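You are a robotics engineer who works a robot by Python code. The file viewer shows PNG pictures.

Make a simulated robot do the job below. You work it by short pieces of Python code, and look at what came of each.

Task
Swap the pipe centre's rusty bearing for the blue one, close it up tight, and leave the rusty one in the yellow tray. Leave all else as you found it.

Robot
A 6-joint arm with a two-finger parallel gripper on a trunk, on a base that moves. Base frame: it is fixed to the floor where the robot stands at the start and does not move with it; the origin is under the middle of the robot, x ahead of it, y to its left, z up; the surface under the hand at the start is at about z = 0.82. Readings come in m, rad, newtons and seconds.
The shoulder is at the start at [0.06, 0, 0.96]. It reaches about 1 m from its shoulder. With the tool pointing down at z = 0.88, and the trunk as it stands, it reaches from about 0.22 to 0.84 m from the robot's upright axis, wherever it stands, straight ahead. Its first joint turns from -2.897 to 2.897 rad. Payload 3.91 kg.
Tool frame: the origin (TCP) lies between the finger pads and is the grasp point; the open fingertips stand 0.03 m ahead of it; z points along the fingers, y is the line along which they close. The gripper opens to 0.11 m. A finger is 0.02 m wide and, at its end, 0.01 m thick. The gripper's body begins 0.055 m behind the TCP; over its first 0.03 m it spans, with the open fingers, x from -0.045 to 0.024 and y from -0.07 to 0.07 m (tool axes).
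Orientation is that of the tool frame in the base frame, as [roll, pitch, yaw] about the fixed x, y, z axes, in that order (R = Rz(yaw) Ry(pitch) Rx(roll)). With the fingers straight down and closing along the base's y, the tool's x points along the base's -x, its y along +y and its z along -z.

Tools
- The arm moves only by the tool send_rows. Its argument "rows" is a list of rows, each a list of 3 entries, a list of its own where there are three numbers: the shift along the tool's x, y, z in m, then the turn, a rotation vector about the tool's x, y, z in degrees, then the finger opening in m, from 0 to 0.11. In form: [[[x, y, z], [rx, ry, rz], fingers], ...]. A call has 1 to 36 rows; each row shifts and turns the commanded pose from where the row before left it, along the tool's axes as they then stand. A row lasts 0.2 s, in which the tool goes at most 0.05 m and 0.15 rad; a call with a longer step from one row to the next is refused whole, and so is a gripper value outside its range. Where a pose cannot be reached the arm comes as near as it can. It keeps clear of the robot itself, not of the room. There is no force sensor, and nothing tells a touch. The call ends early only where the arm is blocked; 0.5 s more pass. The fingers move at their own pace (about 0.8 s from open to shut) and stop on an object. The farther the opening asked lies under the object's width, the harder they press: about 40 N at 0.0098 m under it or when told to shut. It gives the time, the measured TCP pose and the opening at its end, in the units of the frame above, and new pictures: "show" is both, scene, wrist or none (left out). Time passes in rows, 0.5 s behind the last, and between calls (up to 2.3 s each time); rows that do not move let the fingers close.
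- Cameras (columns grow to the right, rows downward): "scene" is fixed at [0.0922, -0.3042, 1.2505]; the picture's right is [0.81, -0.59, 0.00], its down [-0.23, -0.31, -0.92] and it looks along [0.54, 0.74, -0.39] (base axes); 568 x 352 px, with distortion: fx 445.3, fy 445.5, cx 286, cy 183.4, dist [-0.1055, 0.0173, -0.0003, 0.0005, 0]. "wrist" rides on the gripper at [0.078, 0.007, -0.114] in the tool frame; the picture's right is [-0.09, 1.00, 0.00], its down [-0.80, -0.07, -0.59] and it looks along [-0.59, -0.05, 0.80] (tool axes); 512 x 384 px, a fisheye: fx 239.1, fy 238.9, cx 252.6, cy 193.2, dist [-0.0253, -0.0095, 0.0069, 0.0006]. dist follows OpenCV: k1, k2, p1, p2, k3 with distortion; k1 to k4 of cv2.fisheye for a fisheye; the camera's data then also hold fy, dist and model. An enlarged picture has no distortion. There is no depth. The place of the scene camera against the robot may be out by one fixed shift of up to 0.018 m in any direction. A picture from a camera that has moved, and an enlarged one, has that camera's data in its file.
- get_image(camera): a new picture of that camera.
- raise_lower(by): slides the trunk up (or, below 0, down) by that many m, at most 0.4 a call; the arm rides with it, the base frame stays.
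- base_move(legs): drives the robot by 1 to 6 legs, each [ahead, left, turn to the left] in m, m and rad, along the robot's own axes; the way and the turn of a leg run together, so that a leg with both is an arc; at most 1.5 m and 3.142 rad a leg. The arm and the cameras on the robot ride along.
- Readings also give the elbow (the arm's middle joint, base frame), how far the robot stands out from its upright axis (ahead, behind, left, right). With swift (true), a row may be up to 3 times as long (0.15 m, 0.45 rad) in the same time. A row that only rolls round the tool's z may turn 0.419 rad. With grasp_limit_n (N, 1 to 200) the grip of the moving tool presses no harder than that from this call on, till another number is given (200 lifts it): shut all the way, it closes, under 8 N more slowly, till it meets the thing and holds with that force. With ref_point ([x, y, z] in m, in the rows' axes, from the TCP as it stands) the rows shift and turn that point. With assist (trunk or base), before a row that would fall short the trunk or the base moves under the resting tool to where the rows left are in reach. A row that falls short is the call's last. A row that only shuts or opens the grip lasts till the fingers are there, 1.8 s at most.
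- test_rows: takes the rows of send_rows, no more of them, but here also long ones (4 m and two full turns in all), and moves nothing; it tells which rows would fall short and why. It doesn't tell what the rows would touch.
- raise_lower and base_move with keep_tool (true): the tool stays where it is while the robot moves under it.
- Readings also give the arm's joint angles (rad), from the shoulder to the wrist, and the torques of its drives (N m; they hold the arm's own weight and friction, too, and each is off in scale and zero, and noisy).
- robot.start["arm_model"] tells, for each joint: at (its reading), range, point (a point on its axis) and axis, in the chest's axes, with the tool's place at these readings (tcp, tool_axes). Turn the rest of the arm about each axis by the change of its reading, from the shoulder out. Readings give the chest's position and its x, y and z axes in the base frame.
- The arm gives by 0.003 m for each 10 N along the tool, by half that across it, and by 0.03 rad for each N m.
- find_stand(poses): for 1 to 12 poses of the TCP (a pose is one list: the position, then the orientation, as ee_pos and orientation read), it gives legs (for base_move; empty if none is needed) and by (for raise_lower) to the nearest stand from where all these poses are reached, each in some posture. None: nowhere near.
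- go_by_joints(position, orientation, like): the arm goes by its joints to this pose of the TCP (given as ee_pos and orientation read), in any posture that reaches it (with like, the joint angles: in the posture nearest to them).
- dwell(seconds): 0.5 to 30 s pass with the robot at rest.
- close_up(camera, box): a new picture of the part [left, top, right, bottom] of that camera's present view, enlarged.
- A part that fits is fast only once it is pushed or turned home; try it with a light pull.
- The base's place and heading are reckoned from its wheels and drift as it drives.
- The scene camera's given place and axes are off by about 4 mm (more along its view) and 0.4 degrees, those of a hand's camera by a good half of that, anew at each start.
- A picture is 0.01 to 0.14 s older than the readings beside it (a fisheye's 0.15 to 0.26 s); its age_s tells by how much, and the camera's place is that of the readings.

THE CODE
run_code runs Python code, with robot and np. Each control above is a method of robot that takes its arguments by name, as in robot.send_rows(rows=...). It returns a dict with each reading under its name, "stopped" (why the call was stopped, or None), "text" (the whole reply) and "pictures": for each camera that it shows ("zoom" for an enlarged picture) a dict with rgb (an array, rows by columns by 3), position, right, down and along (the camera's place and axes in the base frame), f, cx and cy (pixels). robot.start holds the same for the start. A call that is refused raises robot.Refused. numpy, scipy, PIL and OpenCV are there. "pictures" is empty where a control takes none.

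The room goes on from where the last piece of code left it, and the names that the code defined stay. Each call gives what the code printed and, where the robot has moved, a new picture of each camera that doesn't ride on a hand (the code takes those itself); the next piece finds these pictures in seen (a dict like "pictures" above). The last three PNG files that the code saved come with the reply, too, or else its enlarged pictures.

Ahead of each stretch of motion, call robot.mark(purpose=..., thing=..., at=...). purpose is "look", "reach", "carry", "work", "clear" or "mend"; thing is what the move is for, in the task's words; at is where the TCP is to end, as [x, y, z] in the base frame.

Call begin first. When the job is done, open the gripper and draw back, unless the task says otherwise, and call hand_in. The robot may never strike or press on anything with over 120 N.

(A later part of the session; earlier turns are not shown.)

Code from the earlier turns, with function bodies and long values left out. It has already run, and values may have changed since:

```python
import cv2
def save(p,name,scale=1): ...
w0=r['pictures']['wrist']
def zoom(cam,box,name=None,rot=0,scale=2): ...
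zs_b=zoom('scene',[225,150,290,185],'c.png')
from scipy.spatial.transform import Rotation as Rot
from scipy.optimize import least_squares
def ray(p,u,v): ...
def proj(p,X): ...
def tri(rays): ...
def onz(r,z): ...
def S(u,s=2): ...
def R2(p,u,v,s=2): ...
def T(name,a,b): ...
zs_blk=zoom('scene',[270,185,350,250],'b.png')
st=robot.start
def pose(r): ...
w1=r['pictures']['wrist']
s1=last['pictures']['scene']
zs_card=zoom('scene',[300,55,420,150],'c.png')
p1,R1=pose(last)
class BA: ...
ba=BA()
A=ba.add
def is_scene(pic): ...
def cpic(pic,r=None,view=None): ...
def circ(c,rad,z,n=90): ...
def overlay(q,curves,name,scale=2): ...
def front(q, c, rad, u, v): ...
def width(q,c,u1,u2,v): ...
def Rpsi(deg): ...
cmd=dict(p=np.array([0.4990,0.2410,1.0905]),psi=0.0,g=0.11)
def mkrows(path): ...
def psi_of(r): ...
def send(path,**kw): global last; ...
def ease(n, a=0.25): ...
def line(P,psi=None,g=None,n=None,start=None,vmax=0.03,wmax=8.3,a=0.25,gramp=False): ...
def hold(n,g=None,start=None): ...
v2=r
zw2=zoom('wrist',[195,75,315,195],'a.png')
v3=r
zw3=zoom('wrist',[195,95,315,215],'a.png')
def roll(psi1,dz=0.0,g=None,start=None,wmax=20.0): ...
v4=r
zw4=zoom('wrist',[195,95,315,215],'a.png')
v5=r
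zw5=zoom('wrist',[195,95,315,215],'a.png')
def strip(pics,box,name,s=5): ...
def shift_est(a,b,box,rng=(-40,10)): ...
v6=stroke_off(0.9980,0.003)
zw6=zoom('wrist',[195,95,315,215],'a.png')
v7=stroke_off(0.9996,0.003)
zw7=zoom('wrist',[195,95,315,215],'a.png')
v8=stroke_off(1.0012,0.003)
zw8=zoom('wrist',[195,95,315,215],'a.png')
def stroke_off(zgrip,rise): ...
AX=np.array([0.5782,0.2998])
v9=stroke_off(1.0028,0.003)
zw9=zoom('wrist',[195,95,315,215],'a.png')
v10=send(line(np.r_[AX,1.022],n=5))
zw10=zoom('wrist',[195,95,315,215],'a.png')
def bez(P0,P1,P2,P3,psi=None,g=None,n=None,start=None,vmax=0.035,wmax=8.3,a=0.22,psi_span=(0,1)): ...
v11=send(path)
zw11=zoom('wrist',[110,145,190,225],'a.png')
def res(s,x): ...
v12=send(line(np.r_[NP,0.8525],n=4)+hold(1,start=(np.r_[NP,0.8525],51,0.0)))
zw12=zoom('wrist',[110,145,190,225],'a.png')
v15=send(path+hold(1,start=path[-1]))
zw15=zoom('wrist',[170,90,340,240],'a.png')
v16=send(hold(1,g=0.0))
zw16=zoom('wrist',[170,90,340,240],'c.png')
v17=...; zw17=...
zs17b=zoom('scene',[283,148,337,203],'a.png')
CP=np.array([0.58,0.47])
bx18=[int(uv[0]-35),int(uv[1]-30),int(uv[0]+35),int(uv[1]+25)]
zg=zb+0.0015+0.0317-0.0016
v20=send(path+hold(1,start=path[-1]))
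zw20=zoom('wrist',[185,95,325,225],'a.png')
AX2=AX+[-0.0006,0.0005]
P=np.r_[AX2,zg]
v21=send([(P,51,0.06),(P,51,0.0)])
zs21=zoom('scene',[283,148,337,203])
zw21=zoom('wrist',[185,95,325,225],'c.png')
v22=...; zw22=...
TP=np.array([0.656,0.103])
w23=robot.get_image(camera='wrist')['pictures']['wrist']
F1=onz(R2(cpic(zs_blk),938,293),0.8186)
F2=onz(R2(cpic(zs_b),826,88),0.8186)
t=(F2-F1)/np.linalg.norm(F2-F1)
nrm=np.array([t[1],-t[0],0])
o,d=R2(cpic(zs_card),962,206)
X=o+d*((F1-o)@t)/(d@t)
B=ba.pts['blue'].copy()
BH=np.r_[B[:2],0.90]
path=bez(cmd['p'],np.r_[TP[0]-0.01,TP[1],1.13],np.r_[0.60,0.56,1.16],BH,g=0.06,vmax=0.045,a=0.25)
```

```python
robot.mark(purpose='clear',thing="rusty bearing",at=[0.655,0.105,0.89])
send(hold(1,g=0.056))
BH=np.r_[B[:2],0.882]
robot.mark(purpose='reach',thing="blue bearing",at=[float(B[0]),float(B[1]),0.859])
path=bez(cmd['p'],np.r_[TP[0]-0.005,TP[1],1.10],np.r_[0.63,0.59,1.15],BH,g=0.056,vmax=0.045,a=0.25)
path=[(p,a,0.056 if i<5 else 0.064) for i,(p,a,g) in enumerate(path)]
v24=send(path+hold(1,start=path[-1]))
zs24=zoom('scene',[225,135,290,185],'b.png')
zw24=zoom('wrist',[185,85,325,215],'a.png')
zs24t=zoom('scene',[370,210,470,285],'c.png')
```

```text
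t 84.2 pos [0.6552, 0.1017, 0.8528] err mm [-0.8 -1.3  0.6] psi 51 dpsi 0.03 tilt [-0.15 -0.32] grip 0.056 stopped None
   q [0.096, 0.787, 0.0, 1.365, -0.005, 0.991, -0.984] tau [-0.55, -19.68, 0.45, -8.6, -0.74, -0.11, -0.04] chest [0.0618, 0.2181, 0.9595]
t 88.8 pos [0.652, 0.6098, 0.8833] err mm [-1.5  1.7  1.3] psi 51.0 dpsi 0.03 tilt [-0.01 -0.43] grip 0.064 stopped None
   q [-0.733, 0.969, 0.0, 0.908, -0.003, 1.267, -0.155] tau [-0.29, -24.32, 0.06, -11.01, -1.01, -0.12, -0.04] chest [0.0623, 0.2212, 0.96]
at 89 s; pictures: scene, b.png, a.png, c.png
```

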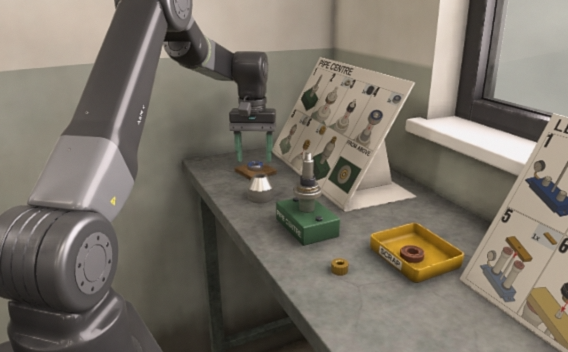

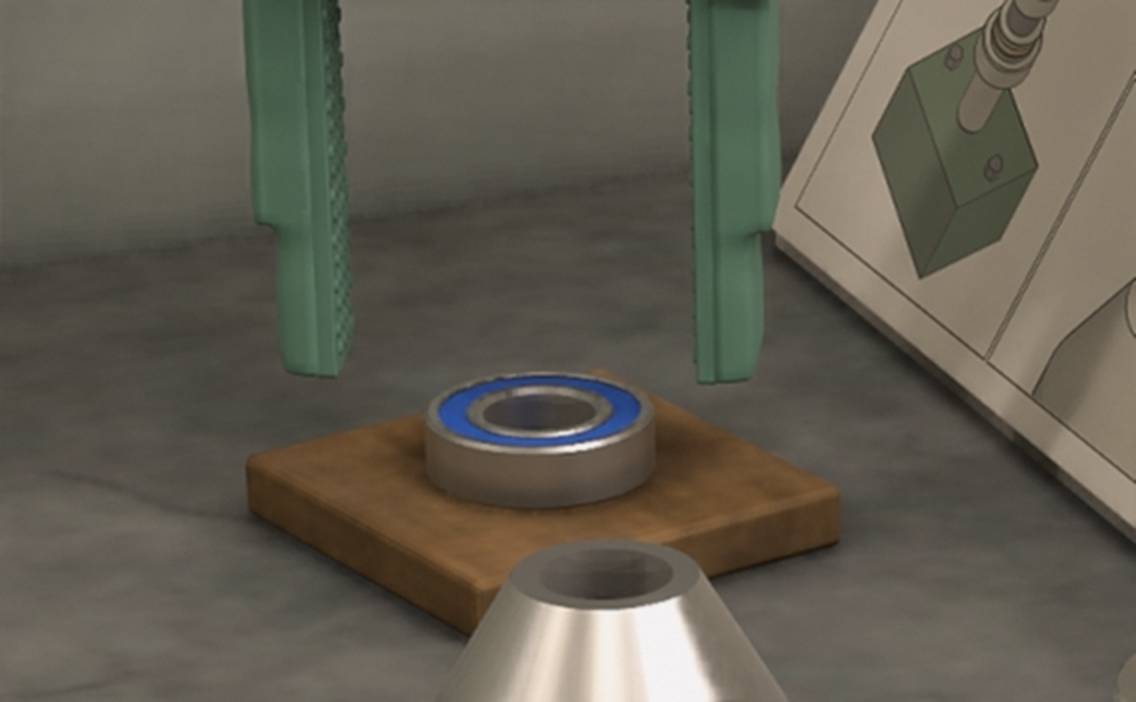

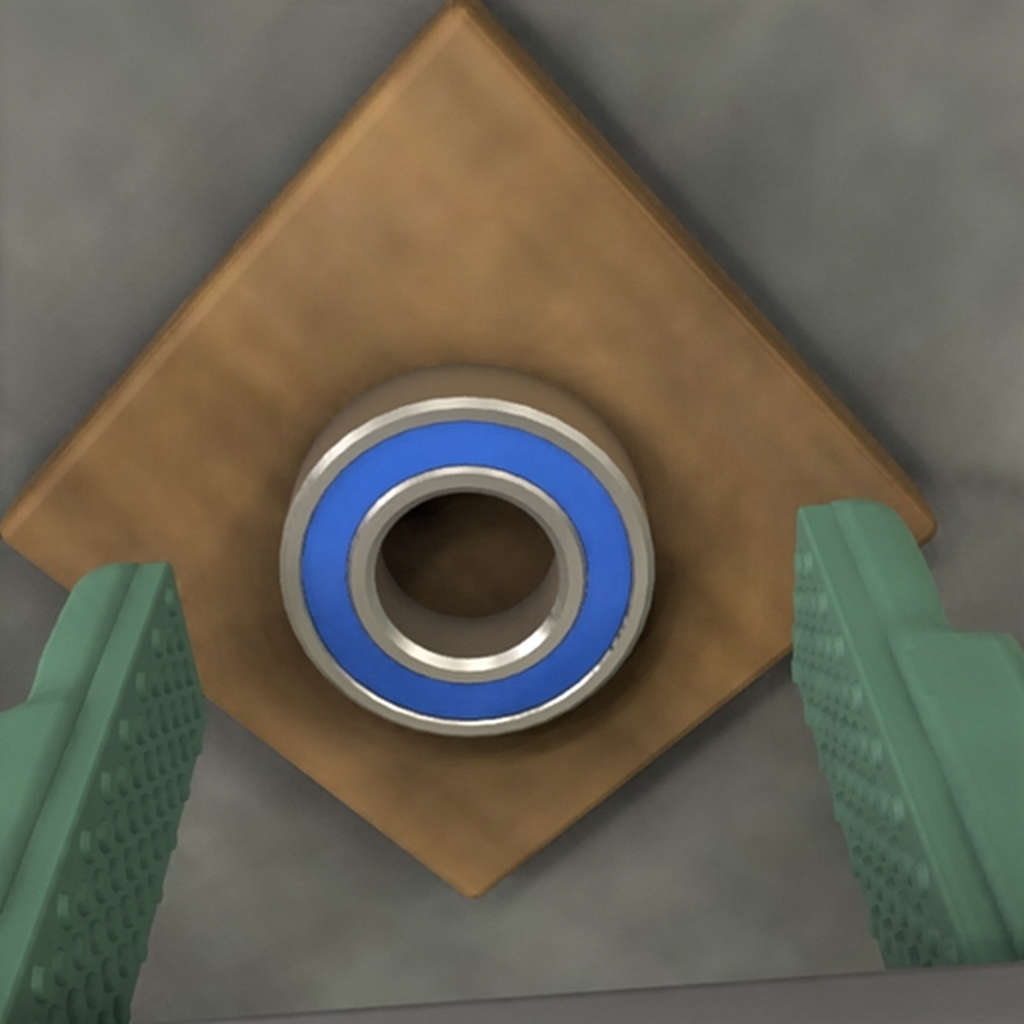

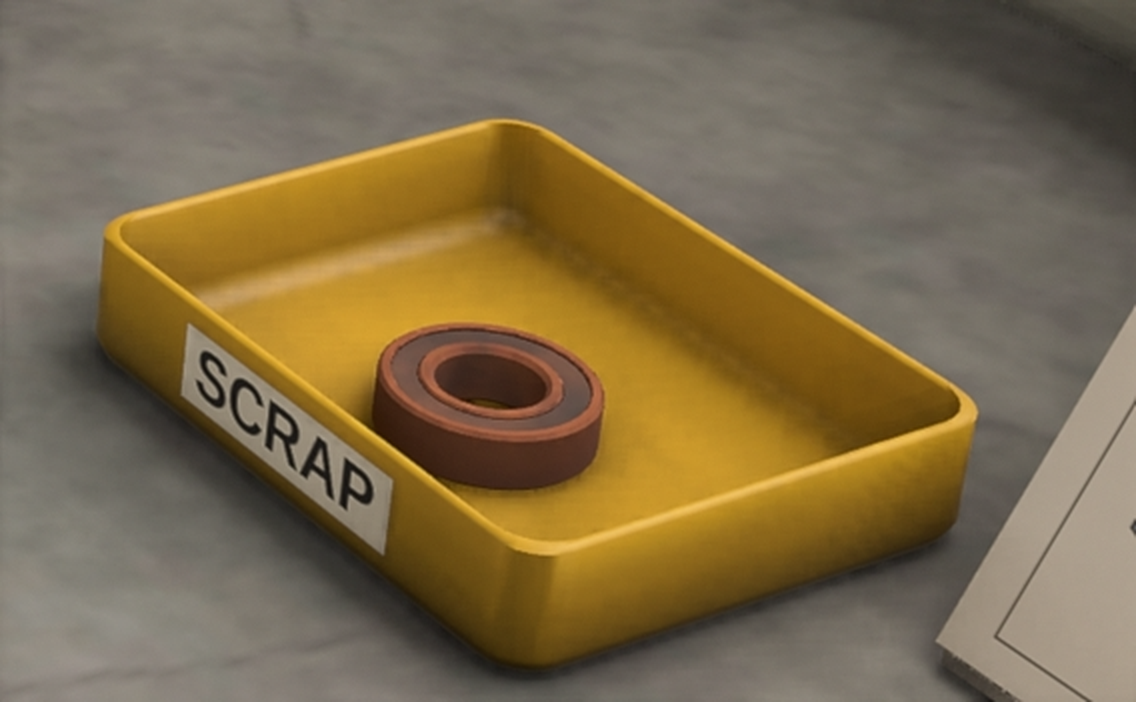

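```python
from scipy.ndimage import map_coordinates, gaussian_filter
def toolpic(pic,r):
    q=cpic(pic,r=r); p,R=pose(r); t=dict(q)
    t['position']=R.T@(q['position']-p)
    for k in ('right','down','along'): t[k]=R.T@q[k]
    return t
def fit_circle(t,uv,rad=None,z=None,x0=(0,0,0.03)):
    rays=[R2(t,u,v) for u,v in uv]
    def f(x):
        zz=x[2] if z is None else z; rr=rad if rad is not None else x[2]
        return [np.linalg.norm(onz(r_,zz)[:2]-x[:2])-rr for r_ in rays]
    x0=np.array(x0,float)
    if rad is None: x0[2]=0.015
    s=least_squares(f,x0,x_scale=0.001); return s.x,np.std(s.fun)
def blue_edge(pic):
    im=pic['rgb'].astype(float); m=(im[...,2]-im[...,0])
    mask=(m>0.5*np.percentile(m[m>30],60)).astype(np.uint8)
    cs,_=cv2.findContours(mask,cv2.RETR_EXTERNAL,cv2.CHAIN_APPROX_NONE); c=max(cs,key=cv2.contourArea)[:,0]
    return (c[::6]+0.5)*2-0.5
ba.view('v24',v24)
uv=blue_edge(zw24); t24=toolpic(zw24,v24)
x,s=fit_circle(t24,[(280,563),(655,563),(468,397),(470,737),(333,450),(603,450)][:4],rad=0.021); print('outer',x,s)
xb,s=fit_circle(t24,uv,z=x[2]); print('blue ring',xb,s)
p,R=pose(v24); cen=p+R@np.r_[xb[:2],x[2]]
u,v=(proj(t24,np.r_[xb[:2],x[2]])[0]+0.5)*2-0.5; print(u,v)
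A('blue','v24',zw24,u,v); A('wnrt','v24',zw24,462,5,4);A('wnlt','v24',zw24,937,527,4);A('wfrt','v24',zw24,0,530,4)
A((1,1),'v24',zs24,336,377,3);A((1,-1),'v24',zs24,697,383,3)
ba.solve(); p,R=ba.toolpose('v24'); print('BA tool frame',R.T@(ba.pts['blue']-p),'base',ba.pts['blue']-p)
t22=toolpic(zw22,v22); print('rusty in hand',fit_circle(t22,[(290,577),(693,577),(490,398),(492,758)],rad=0.021))
```

```text
outer [-0.0001 -0.0033  0.042 ] 3.5422862572229e-05
blue ring [-0.0001 -0.0034  0.0182] 7.804923153226126e-05
466.83106100030096 578.485482326407
rms 0.92 scene [-0.0043  0.001  -0.0079 -0.0014  0.0012 -0.0004] he [ 0.0036  0.0001 -0.003  -0.0046 -0.002   0.0031] b0 [-0.0008  0.0021 -0.0029] fg [-0.0003  0.0008  0.0016]
nut [0.577  0.2995 0.9791] +- [0.3 0.3 1.2]
bolt [0.5687 0.2534 0.8623] +- [0.3 0.3 1.3]
bolt2 [0.5856 0.3459 0.8626] +- [0.4 0.4 1.4]
bnrt [0.5287 0.2488 0.8561] +- [0.7 0.7 1.5]
bnrb [0.5284 0.2484 0.8194] +- [0.7 0.7 1.6]
bnlt [0.5493 0.3646 0.8562] +- [0.5 0.6 1.5]
blue [0.6541 0.6073 0.8417] +- [0.6 0.7 1.4]
wnrt [0.6157 0.5677 0.8288] +- [0.6 0.7 1.4]
wnrb [0.6158 0.5679 0.8192] +- [1.3 2.  1.9]
wnlt [0.6143 0.6459 0.8292] +- [0.7 1.  1.6]
wfrt [0.6935 0.5686 0.8296] +- [0.8 0.8 1.5]
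Stop [0.6138 0.1405 0.8412] +- [0.6 0.4 1.4]
Sbot [0.6134 0.1405 0.8256] +- [0.6 0.4 1.4]
Ptop [0.6021 0.0813 0.8423] +- [0.7 0.5 1.4]
Pbot [0.6028 0.0813 0.8257] +- [0.7 0.5 1.4]
  big (-1, 1) v1 wrist [-1.2621  3.6488]
  big (1, 1) v15 wrist [-1.402  -4.8812]
  big (1, -1) v15 wrist [-3.5358 -1.6553]
  big (-1, -1) v15 wrist [-3.1815 -1.8028]
  big (-1, 1) v15 wrist [-1.7513 -4.3018]
{'v0': array([-0. ,  0. , -0.9, -0.9, -0.3, -3.9]), 'v1': array([-0.7, -0.7,  0.6, -0.5,  1.6, -5.4]), 'v2': array([-0.8, -0.3,  0.9, -0.5,  1.5,  2.6]), 'v3': array([ 1. ,  0.4, -0. , -0. , -0.3,  1. ]), 'v10': array([ 0.6, -1.3, -0.3, -2.4, -1. , -0.9]), 'v5': array([ 0.,  0., -0., -0., -0.,  0.]), 'v11': array([ 0.2,  0.2,  0.5,  0.1, -0. , -0.1]), 'v12': array([ 0.1,  0.2,  0.4, -0.2, -1.1,  2.2]), 'v15': array([ 0. ,  1. , -0.7,  1.6,  0.3, -2.5]), 'v17': array([-0.2,  0.3, -0.1,  0.5,  0.3, -2.4]), 'v24': array([-0.3,  0.1, -0.4,  0.2,  0.2,  0.5])}
BA tool frame [ 0.0003 -0.0033  0.0413] base [ 0.0023 -0.0026 -0.0413]
rusty in hand (array([-0.0012, -0.0014,  0.0252]), np.float64(0.000285246906516439))
at 89 s; pictures: none, as the robot has not moved
```

```python
rel=[]
for nm,pic,r in [('0',w0,st),('1',w1,None),('2',zw2,v2),('3',zw3,v3),('4',zw4,v4),('5',zw5,v5),('6',zw6,v6),('7',zw7,v7),('8',zw8,v8),('9',zw9,v9),('10',zw10,v10),('11',zw11,v11),('12',zw12,v12),('15',zw15,v15),('16',zw16,v16),('17',zw17,v17),('20',zw20,v20),('21',zw21,v21),('22',zw22,v22),('24',zw24,v24)]:
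    p,R=pose(r) if r is not None else (p1,R1)
    o=R.T@(pic['position']-p); M=R.T@np.stack([pic['right'],pic['down'],pic['along']],1)
    rel.append((o,M)); print(nm,(o*1000).round(1),Rot.from_matrix(M).as_rotvec(degrees=True).round(2))
```

```text
0 [  78.3    6.9 -114.3] [-27.7  -30.2   91.51]
1 [  76.8    7.2 -114.3] [-27.59 -30.22  91.51]
2 [  77.4    7.6 -114.5] [-27.54 -30.2   91.78]
3 [  77.3    7.2 -113.6] [-27.8  -30.18  91.58]
4 [  76.8    6.3 -112.9] [-27.78 -30.05  91.42]
5 [  77.2    7.7 -112.5] [-27.57 -30.12  91.55]
6 [  76.8    7.4 -115. ] [-27.64 -30.07  91.38]
7 [  76.5    5.7 -114.2] [-27.74 -30.2   91.52]
8 [  76.4    4.6 -113.8] [-27.65 -30.15  91.53]
9 [  78.8    8.7 -113.6] [-27.55 -30.26  91.53]
10 [  77.5    6.1 -113.9] [-27.58 -30.39  91.48]
11 [  79.3    6.7 -114.3] [-27.56 -30.12  91.59]
12 [  78.1    7.  -113.9] [-27.55 -30.21  91.41]
15 [  78.9    6.  -113.3] [-27.68 -30.27  91.4 ]
16 [  78.1    7.6 -112.3] [-27.6  -30.26  91.48]
17 [  78.     6.  -114.2] [-27.63 -30.19  91.4 ]
20 [  77.6    7.6 -112.4] [-27.68 -30.24  91.44]
21 [  77.5    6.6 -112.5] [-27.6  -30.1   91.36]
22 [  78.3    5.6 -113.3] [-27.69 -30.23  91.39]
24 [  76.9    6.  -112.7] [-27.7  -30.14  91.68]
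at 89 s; pictures: none, as the robot has not moved
```

```python
HO=np.mean([o for o,_ in rel],0); HM=Rot.from_matrix([M for _,M in rel]).mean().as_matrix(); print(HO)
def implied(pic):
    Mc=Rot.from_matrix(np.stack([pic['right'],pic['down'],pic['along']],1)).as_matrix()
    R=Mc@HM.T; return np.array(pic['position'])-R@HO,R
vp=dict(v0=w0,v1=w1,v2=zw2,v3=zw3,v10=zw10,v5=zw5,v11=zw11,v12=zw12,v15=zw15,v17=zw17,v24=zw24)
for k,pic in vp.items():
    pi,Ri=implied(pic); v=ba.views[k]
    if 'avg' in v: continue
    pn=(pi+v['p'])/2; Rn=Rot.from_matrix([Ri,v['R']]).mean().as_matrix()
    for ob in ba.obs:
        if ob['view']==k and ob['cam']=='wrist':
            ob['d']=Rn@(Ri.T@ob['d']); ob['o']=pn+Rn@HO
    v.update(p=pn,R=Rn,avg=True)
ba.solve()
def toolpic(pic,r=None):
    t=dict(pic); M=Rot.from_rotvec(ba.he[3:]).as_matrix()@HM
    t['position']=HO+ba.he[:3]; t['right'],t['down'],t['along']=M[:,0],M[:,1],M[:,2]
    return t
t24=toolpic(zw24); t22=toolpic(zw22)
print('blue',fit_circle(t24,blue_edge(zw24),rad=0.0182))
print('blue outer',fit_circle(t24,[(280,563),(655,563),(468,397),(470,737)],rad=0.021))
print('rusty in hand',fit_circle(t22,[(290,577),(693,577),(490,398),(492,758)],rad=0.021))
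print('rusty seal',fit_circle(t22,[(311,585),(670,585),(490,424),(492,741)],rad=0.0182))
for nm,z,pts4 in [('nut4',zw4,[(322,656),(652,656),(487,512),(487,798)]),('nut10',zw10,[(324,656),(652,656),(488,512),(488,798)])]:
    print(nm,fit_circle(toolpic(z),pts4,rad=0.0138))
```

```text
[ 0.0776  0.0067 -0.1136]
rms 0.42 scene [-0.0044  0.0005 -0.0064 -0.0019  0.0032 -0.0007] he [ 0.003   0.0005 -0.0033 -0.004  -0.0005  0.0036] b0 [-0.0004  0.0013 -0.002 ] fg [-0.0003  0.0008  0.0018]
nut [0.577  0.2995 0.979 ] +- [0.3 0.3 1.2]
bolt [0.5687 0.2535 0.862 ] +- [0.3 0.3 1.3]
bolt2 [0.5855 0.346  0.8624] +- [0.4 0.4 1.4]
bnrt [0.5288 0.2489 0.8557] +- [0.7 0.7 1.5]
bnrb [0.5285 0.2485 0.819 ] +- [0.7 0.7 1.6]
bnlt [0.5492 0.3647 0.856 ] +- [0.5 0.6 1.5]
blue [0.6543 0.6081 0.8408] +- [0.6 0.7 1.4]
wnrt [0.6156 0.5681 0.8283] +- [0.6 0.7 1.4]
wnrb [0.6158 0.5683 0.8186] +- [1.3 2.  1.9]
wnlt [0.6142 0.6466 0.8286] +- [0.7 1.  1.6]
wfrt [0.6939 0.5692 0.8288] +- [0.8 0.8 1.5]
Stop [0.6142 0.1406 0.8407] +- [0.6 0.4 1.4]
Sbot [0.6137 0.1406 0.8252] +- [0.6 0.4 1.4]
Ptop [0.6027 0.0814 0.8415] +- [0.7 0.5 1.4]
Pbot [0.6033 0.0814 0.8249] +- [0.7 0.5 1.4]
{'v0': array([-0. ,  0. , -0.8,  0. ,  0.2, -2.6]), 'v1': array([-0.6, -0.7,  0.5, -0.3,  0.4, -4.5]), 'v2': array([-0.7, -0.2,  0.6, -0.5,  0.9,  2.1]), 'v3': array([ 1.2,  0.5, -0. ,  0.1, -0.2,  0.6]), 'v10': array([ 0.5, -0.6, -0.3, -1.1, -0.9, -0.7]), 'v5': array([ 0., -0., -0.,  0., -0., -0.]), 'v11': array([ 0.2,  0.3,  0.6,  0.1, -0. , -0.2]), 'v12': array([ 0. ,  0. ,  0.3, -0.2, -0.5,  0. ]), 'v15': array([-0.3,  0.6, -0.4,  0.8,  0.3, -1.5]), 'v17': array([-0.1, -0. , -0.1, -0. ,  0.1, -1.7]), 'v24': array([-0.3,  0.1, -0.4,  0.1,  0.1,  0.3])}
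blue (array([ 0.0005, -0.0025,  0.0403]), np.float64(7.491314981856752e-05))
blue outer (array([ 0.0002, -0.0025,  0.0407]), np.float64(3.289914222284788e-05))
rusty in hand (array([-0.0021, -0.0001,  0.0248]), np.float64(0.0002698524645790617))
rusty seal (array([-0.0003, -0.    ,  0.0215]), np.float64(0.0001407141319648749))
nut4 (array([0.0004, 0.    , 0.0174]), np.float64(2.9498258029581606e-05))
nut10 (array([0.0002, 0.0001, 0.0178]), np.float64(7.131447405966185e-05))
at 89 s; pictures: none, as the robot has not moved
```

```python
BP=cmd['p']+Rpsi(51)@np.array([0.0004,-0.0025,0.019]); print(BP)
robot.mark(purpose='reach',thing="blue bearing",at=[float(x) for x in BP])
path=line(BP,g=0.055,n=4)
v25=send(path+hold(1,start=path[-1]))
zs25=zoom('scene',[225,135,290,185],'b.png')
zw25=zoom('wrist',[185,95,325,225],'a.png')
print('blue',fit_circle(toolpic(zw25),blue_edge(zw25),rad=0.0182))
```

```text
[0.6552 0.6062 0.863 ]
t 90.1 pos [0.6546, 0.6081, 0.8625] err mm [-0.6  1.9 -0.5] psi 51.0 dpsi -0.09 tilt [ 0.15 -0.05] grip 0.0549 stopped None
   q [-0.728, 0.99, 0.0, 0.925, -0.002, 1.222, -0.162] tau [-0.72, -24.97, 0.23, -10.74, -1.01, -0.06, 0.01] chest [0.0624, 0.2212, 0.96]
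blue (array([-0.0001,  0.0011,  0.0223]), np.float64(8.723689745123249e-05))
at 90 s; pictures: scene, b.png, a.png
```

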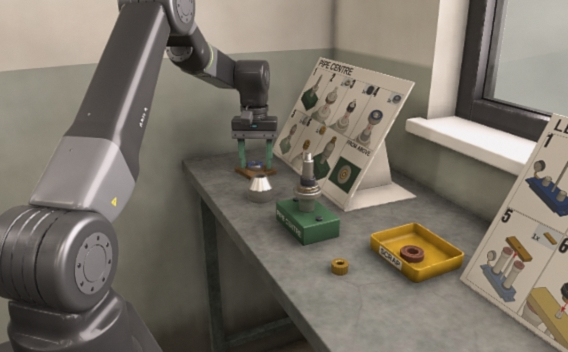

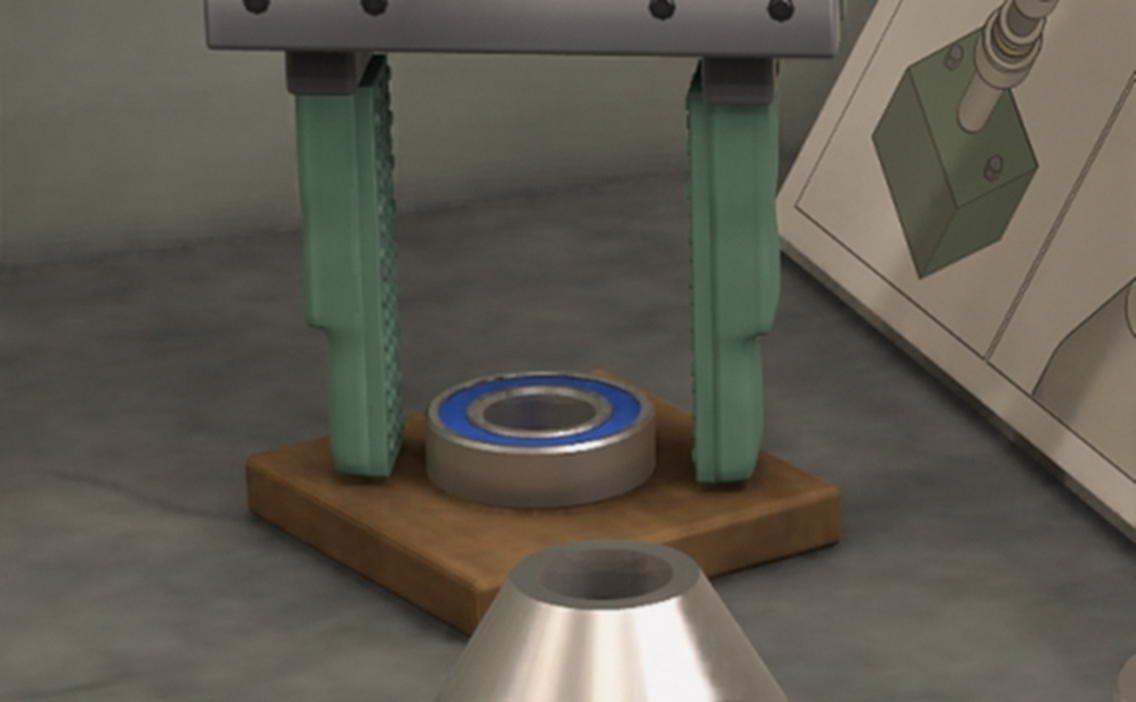

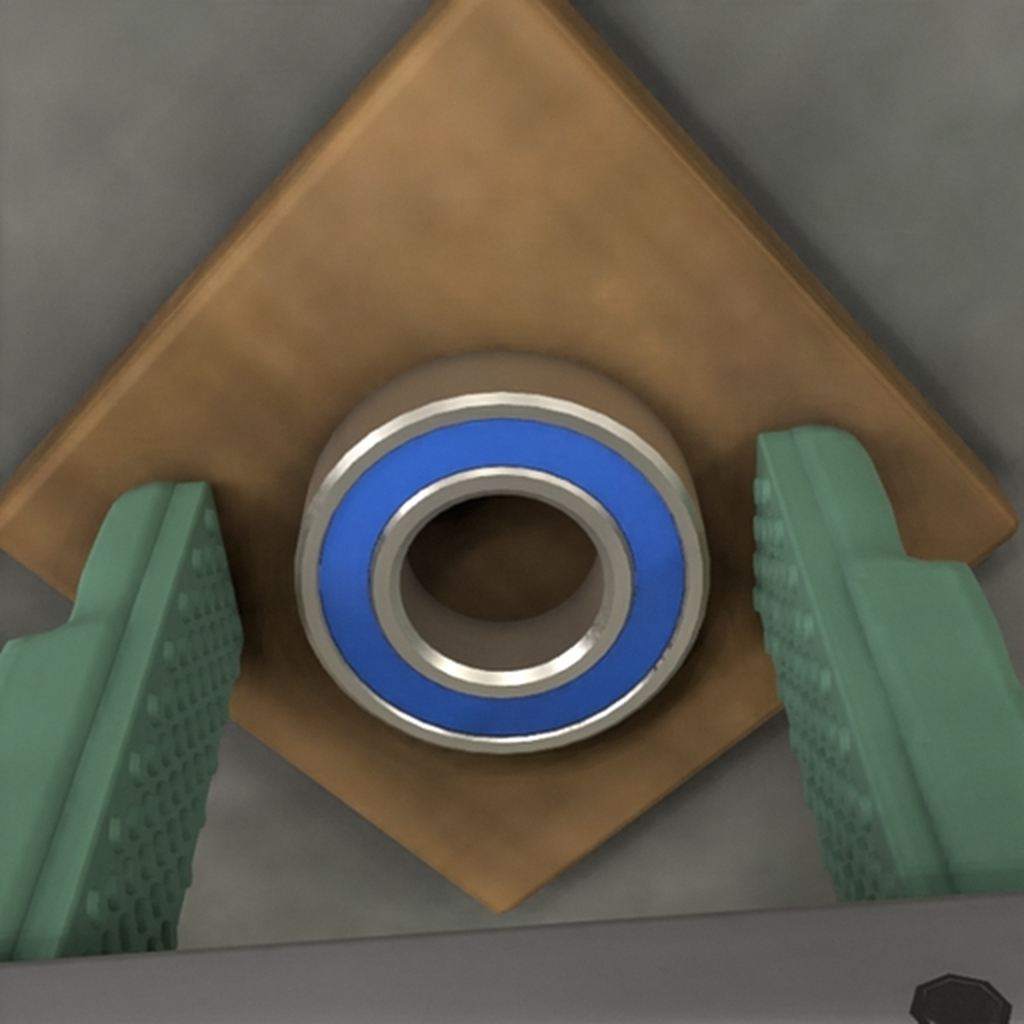

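```python
robot.mark(purpose='carry',thing="blue bearing",at=[0.578,0.300,1.012])
v26=send(hold(1,g=0.0))
zw26=zoom('wrist',[185,95,325,225])
print('blue',fit_circle(toolpic(zw26),blue_edge(zw26),rad=0.0182))
if abs(v26['grip_width']-0.0415)<0.003:
    AX3=np.array([0.5780,0.3002])
    path=bez(cmd['p'],np.r_[BP[:2],1.03],np.r_[AX3[0]+0.005,AX3[1]+0.02,1.12],np.r_[AX3,1.013],vmax=0.04,a=0.28)
    print(np.array([p for p,_,_ in path]))
    v27=send(path+hold(1,start=path[-1]))
    zs27=zoom('scene',[283,130,337,185],'b.png')
    zw27=zoom('wrist',[185,95,325,225],'a.png')
    print('blue',fit_circle(toolpic(zw27),blue_edge(zw27),rad=0.0182))
```

```text
t 91.2 pos [0.6541, 0.6082, 0.8625] err mm [-1.1  2.  -0.5] psi 51.0 dpsi 0.03 tilt [ 0.01 -0.23] grip 0.0402 stopped None
   q [-0.728, 0.99, 0.0, 0.923, -0.002, 1.229, -0.162] tau [-0.02, -23.88, 0.39, -11.48, -0.92, -0.05, -0.02] chest [0.0624, 0.2212, 0.96]
blue (array([ 0.0002, -0.0001,  0.0221]), np.float64(7.114002527812837e-05))
[[0.6551 0.6058 0.8738]
 [0.6543 0.6028 0.8943]
 [0.6519 0.5933 0.9233]
 [0.647  0.5738 0.9565]
 [0.6406 0.5483 0.9852]
 [0.6331 0.5187 1.0093]
 [0.6249 0.4862 1.029 ]
 [0.6161 0.4515 1.0443]
 [0.607  0.4152 1.0548]
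 [0.5975 0.3778 1.0593]
 [0.5881 0.3405 1.0548]
 [0.5816 0.3146 1.0402]
 [0.5787 0.3032 1.0233]
 [0.578  0.3002 1.013 ]]
t 94.7 pos [0.5773, 0.3006, 1.0145] err mm [-0.7  0.4  1.5] psi 51.0 dpsi 0.03 tilt [ 0.01 -0.23] grip 0.0402 stopped None
   q [-0.318, 0.417, 0.0, 1.449, -0.002, 1.274, -0.572] tau [-0.79, -14.21, 0.6, -11.87, -1.19, 0.06, 0.08] chest [0.0617, 0.2199, 0.9593]
blue (array([ 0.    , -0.0001,  0.0223]), np.float64(8.332313788334548e-05))
at 95 s; pictures: scene, b.png, a.png
```

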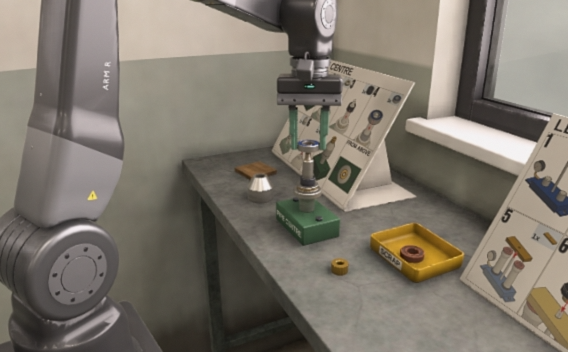

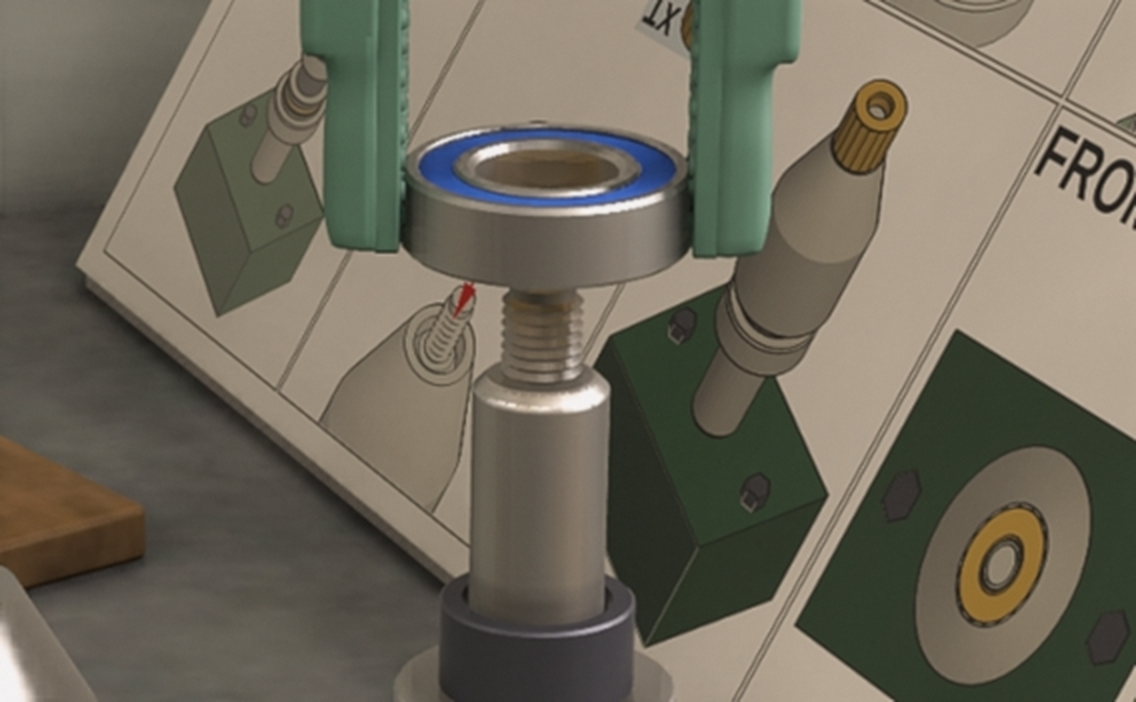

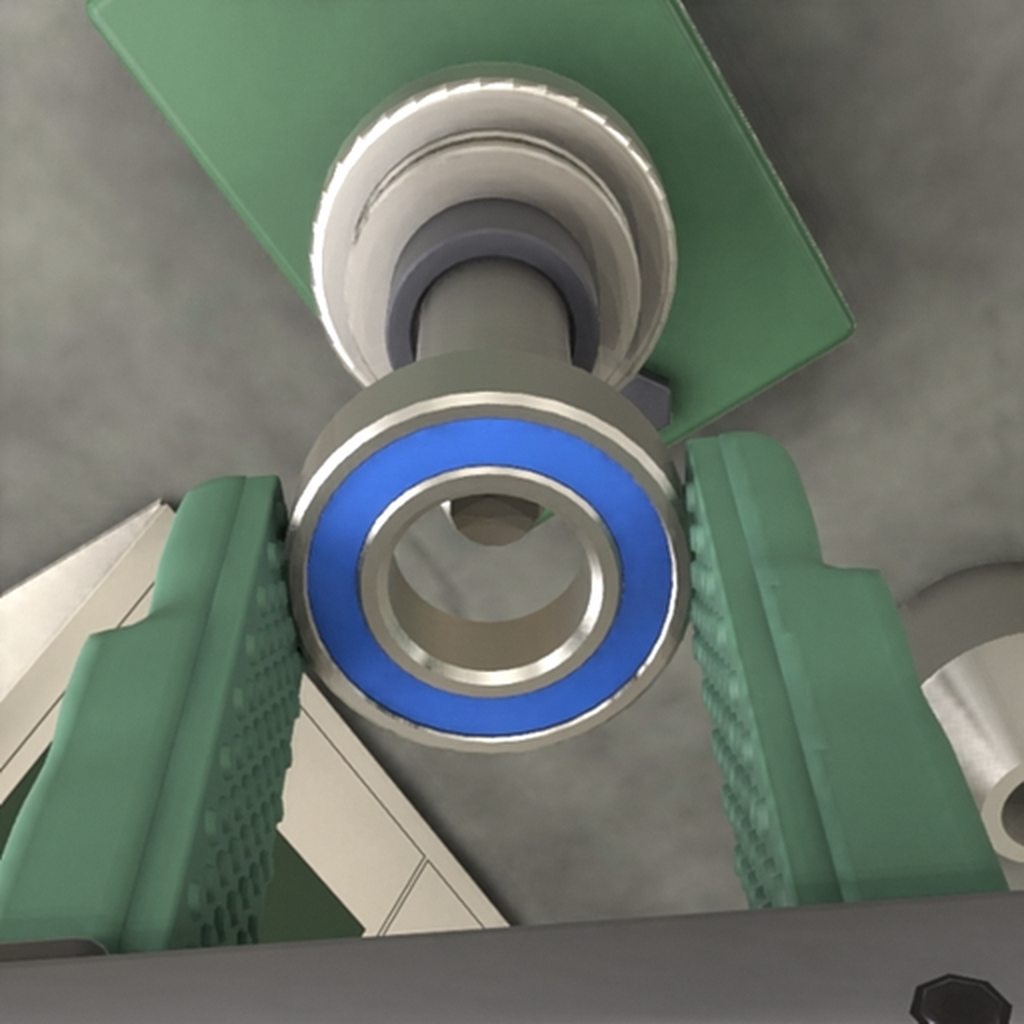

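```python
C=ba.pts['nut'].copy()
q=cpic(zs27); print('blue w',width(q,C,405,690,205),'shaft',width(q,C,472,609,450))
zbt=front(q,C,0.0208,548,216); zbb=front(q,C,0.0208,548,291); print('blue top',zbt,'bottom',zbb)
q=cpic(zs17b); zst=front(q,C,0.0048,544,66); zsp=front(q,C,0.0208,540,416); print('stud top',zst,'spacer top',zsp)
t=toolpic(zw27); zT=zbt+0.0223
print('tcp z',zT)
print('stud',fit_circle(t,[(452,510),(537,510),(494,546),(467,537),(522,538)],z=zT-zst))
print('spacer',fit_circle(t,[(387,330),(599,330),(493,227),(420,258),(566,257)],z=zT-zsp))
print('collar',fit_circle(t,[(310,258),(677,258),(494,78)],z=zT-0.901))
t=toolpic(zw22); 
print('rusty stud',fit_circle(t,[(453,507),(536,507),(494,536)],z=zT+0.0075-zst))
print('rusty spacer',fit_circle(t,[(389,325),(597,325),(493,225)],z=zT+0.0075-zsp))
```

```text
blue w (np.float64(0.04081413075209257), np.float64(0.0005448451090496673)) shaft (np.float64(0.01998084468675102), np.float64(0.0002319152424222334))
blue top 0.9927417667341174 bottom 0.9816745991307183
stud top 0.9754458187665346 spacer top 0.9276896671414546
tcp z 1.0150417667341174
stud (array([-0.0002,  0.0005,  0.0047]), np.float64(3.641369704816411e-05))
spacer (array([0.0009, 0.0006, 0.0141]), np.float64(9.806456232414447e-05))
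collar (array([-0.    ,  0.0007,  0.027 ]), np.float64(7.152151078464753e-10))
rusty stud (array([-0.0027,  0.0003,  0.0049]), np.float64(4.020475055198515e-10))
rusty spacer (array([-0.0013,  0.0004,  0.0144]), np.float64(5.5959056841239725e-14))
at 95 s; pictures: none, as the robot has not moved
```

```python
AX4=AX3+(Rpsi(51)@np.array([0.0,0.0005,0]))[:2]
robot.mark(purpose='carry',thing="blue bearing",at=[0.578,0.300,0.958])
path=line(np.r_[AX4,0.987],vmax=0.006)
v28=send(path+hold(1,start=path[-1]))
zs28=zoom('scene',[283,148,337,203],'b.png')
zw28=zoom('wrist',[185,95,325,225],'a.png')
print('blue',fit_circle(toolpic(zw28),blue_edge(zw28),rad=0.0182))
```

```text
t 96.1 pos [0.5774, 0.2997, 0.9875] err mm [-0.2 -0.8  0.5] psi 51.0 dpsi 0.03 tilt [-0.12 -0.2 ] grip 0.0402 stopped None
   q [-0.316, 0.445, 0.0, 1.492, -0.002, 1.206, -0.574] tau [-0.24, -14.99, 0.39, -11.84, -1.07, -0.16, 0.02] chest [0.0618, 0.2199, 0.9593]
blue (array([-0.0001, -0.0001,  0.0225]), np.float64(8.654389003383129e-05))
at 96 s; pictures: scene, b.png, a.png
```

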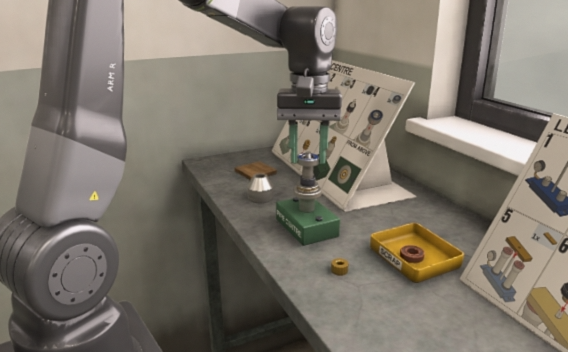

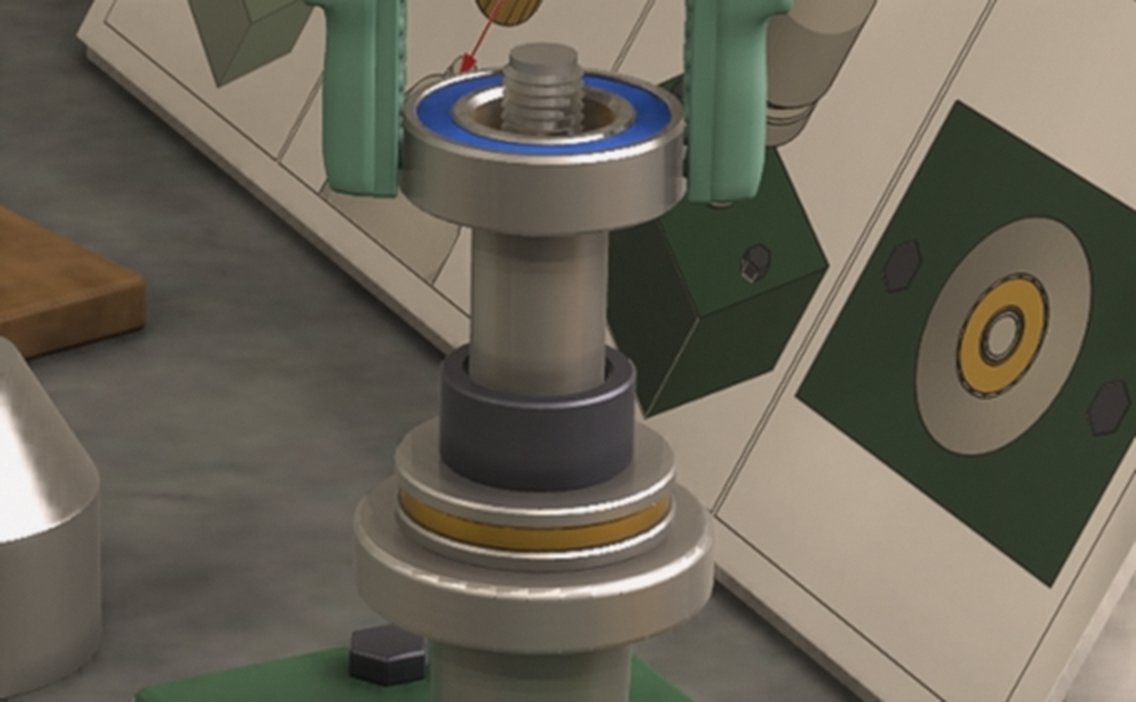

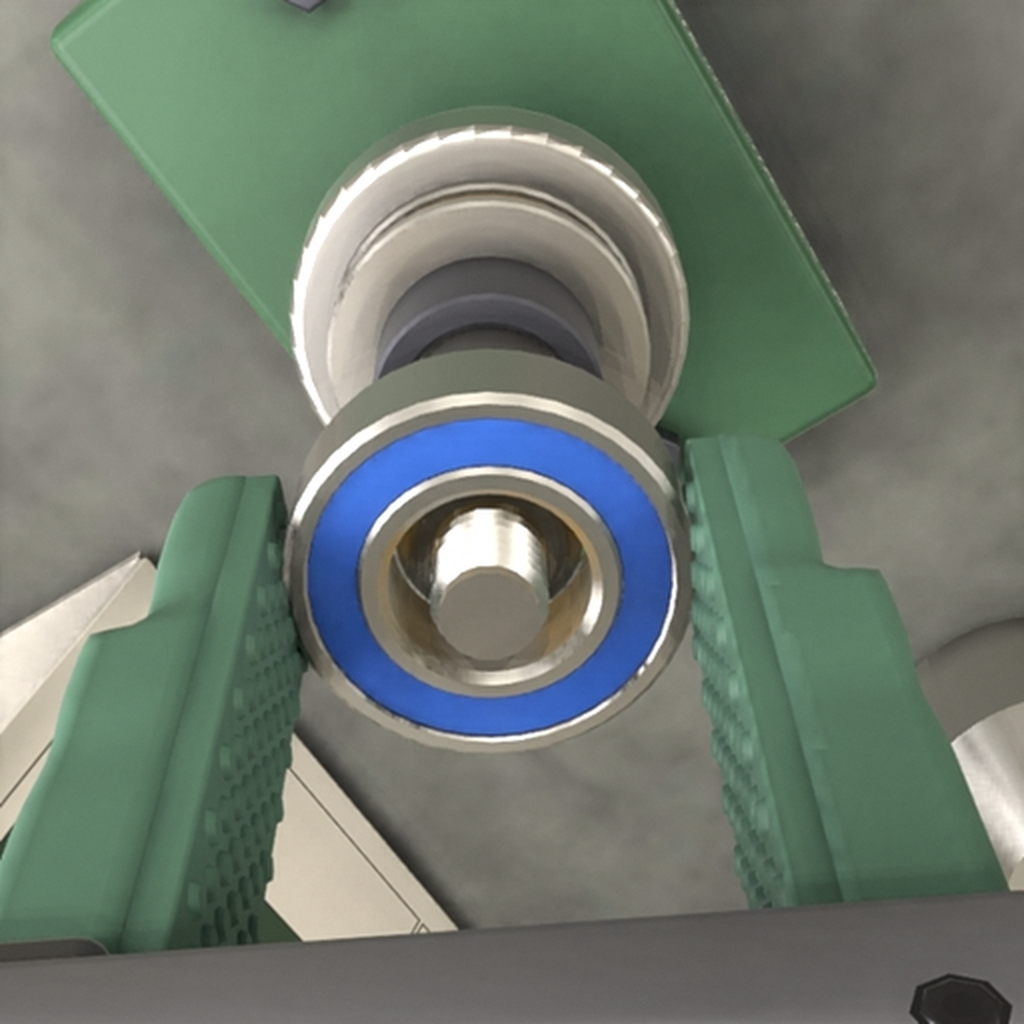

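```python
robot.mark(purpose='work',thing="blue bearing",at=[0.578,0.300,0.958])
path=line(np.r_[AX4,0.9568],vmax=0.006)
v29=send(path+hold(1,start=path[-1]))
zs29=zoom('scene',[283,148,337,203],'b.png')
zw29=zoom('wrist',[185,95,325,225],'a.png')
print('blue',fit_circle(toolpic(zw29),blue_edge(zw29),rad=0.0182))
strip([zs21,zs29],(170,100,380,280),'c.png',3)
```

```text
t 97.8 pos [0.5773, 0.3007, 0.9601] err mm [-0.3  0.2  3.3] psi 51.0 dpsi 0.03 tilt [ 0.08 -0.14] grip 0.0402 stopped None
   q [-0.316, 0.48, 0.0, 1.532, 0.0, 1.127, -0.576] tau [-0.19, -13.83, 0.52, -9.61, -0.83, -0.11, 0.0] chest [0.0616, 0.2198, 0.9594]
blue (array([-0.0076, -0.0008,  0.0346]), np.float64(0.002328300361880185))
at 98 s; pictures: scene, b.png, a.png, c.png
```

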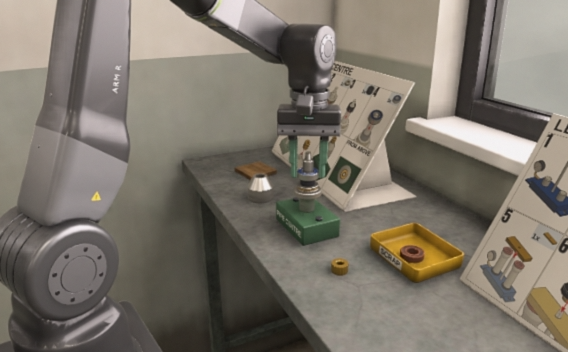

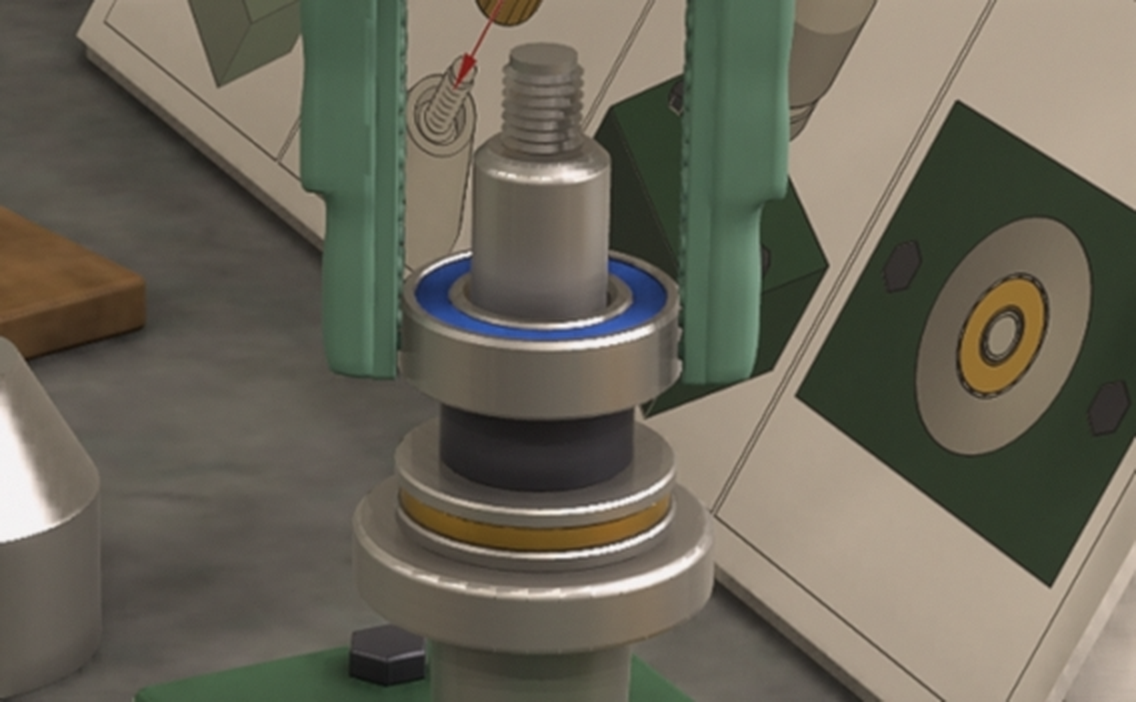

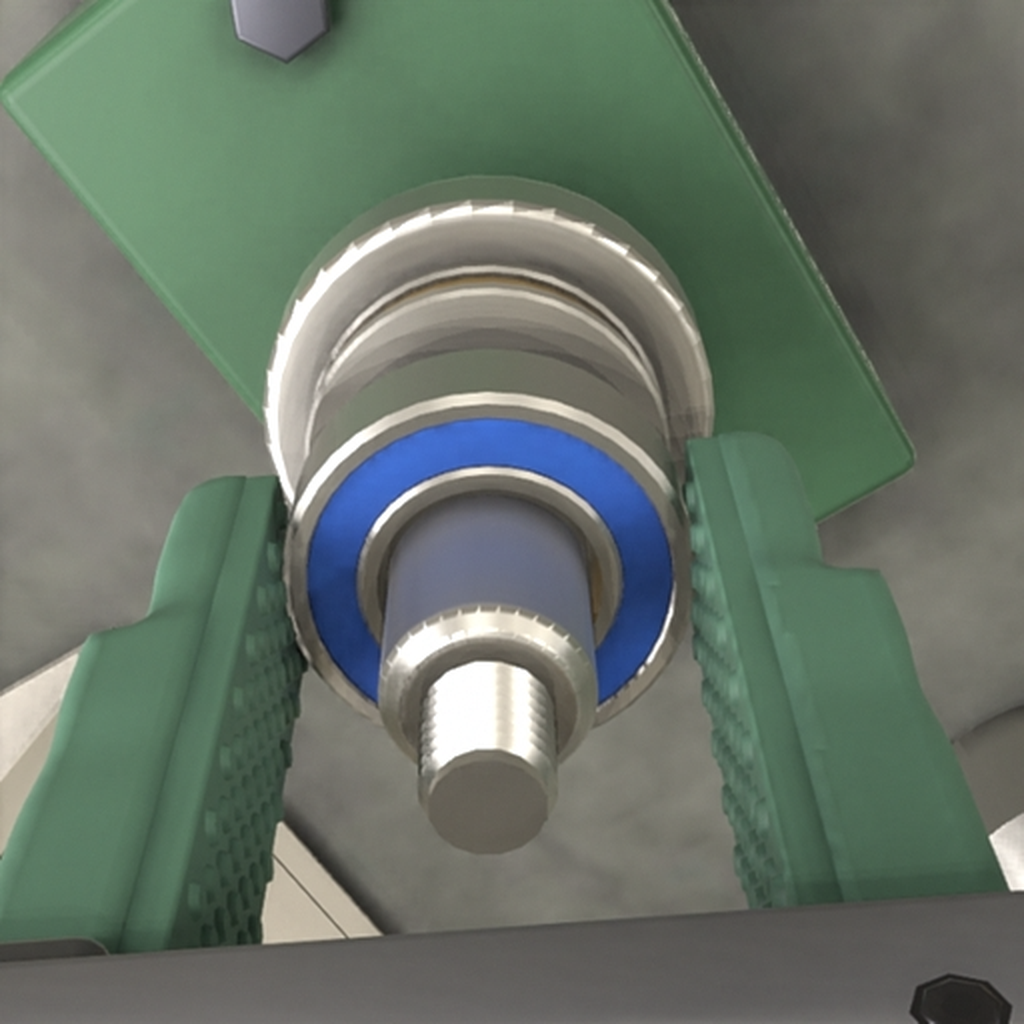

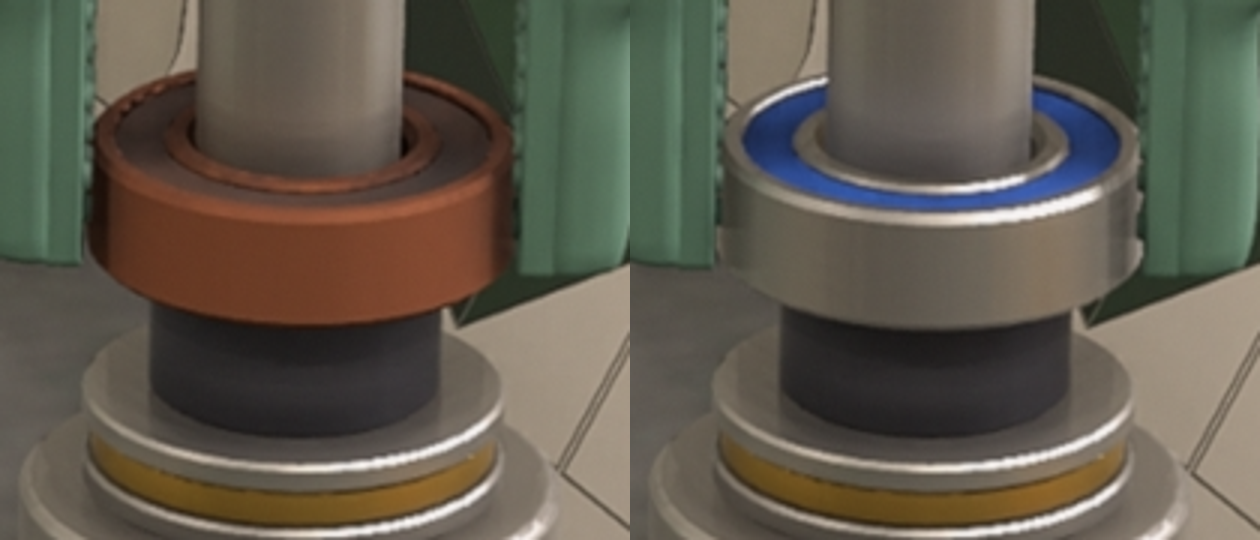

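```python
robot.mark(purpose='clear',thing="blue bearing",at=[0.578,0.302,1.02])
send(hold(1,g=0.058))
robot.mark(purpose='reach',thing="pipe centre's cone",at=[0.58,0.47,0.855])
path=bez(cmd['p'],np.r_[AX4,1.11],np.r_[CP,1.06],np.r_[CP,0.8555],g=0.078,a=0.25)
print(np.array([p for p,_,_ in path]))
v30=send(path+hold(1,start=path[-1]))
zs30=zoom('scene',bx18,'b.png')
zw30=zoom('wrist',[170,90,340,240],'a.png')
zs30c=zoom('scene',[283,148,337,203],'c.png')
```

```text
t 98.6 pos [0.5775, 0.2999, 0.9574] err mm [-0.1 -0.6  0.6] psi 51.0 dpsi 0.03 tilt [-0.08 -0.15] grip 0.0581 stopped None
   q [-0.316, 0.48, 0.0, 1.536, 0.0, 1.124, -0.574] tau [-0.64, -15.2, 0.33, -10.22, -1.01, -0.05, -0.02] chest [0.0618, 0.2199, 0.9592]
[[0.5776 0.3008 0.9671]
 [0.5776 0.3032 0.9875]
 [0.5778 0.3131 1.0168]
 [0.5781 0.3363 1.0407]
 [0.5786 0.3691 1.0453]
 [0.579  0.3998 1.032 ]
 [0.5794 0.4243 1.009 ]
 [0.5796 0.4427 0.9807]
 [0.5798 0.4558 0.9497]
 [0.5799 0.4643 0.9171]
 [0.58   0.4687 0.8864]
 [0.58   0.4699 0.8658]
 [0.58   0.47   0.8555]]
t 101.6 pos [0.579, 0.4692, 0.859] err mm [-1.  -0.8  3.5] psi 51.0 dpsi 0.03 tilt [-0.12 -0.2 ] grip 0.0782 stopped None
   q [-0.625, 0.737, 0.0, 1.449, 0.0, 0.958, -0.265] tau [-0.53, -19.42, 0.26, -8.86, -0.81, -0.14, 0.05] chest [0.0606, 0.219, 0.96]
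at 102 s; pictures: scene, b.png, a.png, c.png
```

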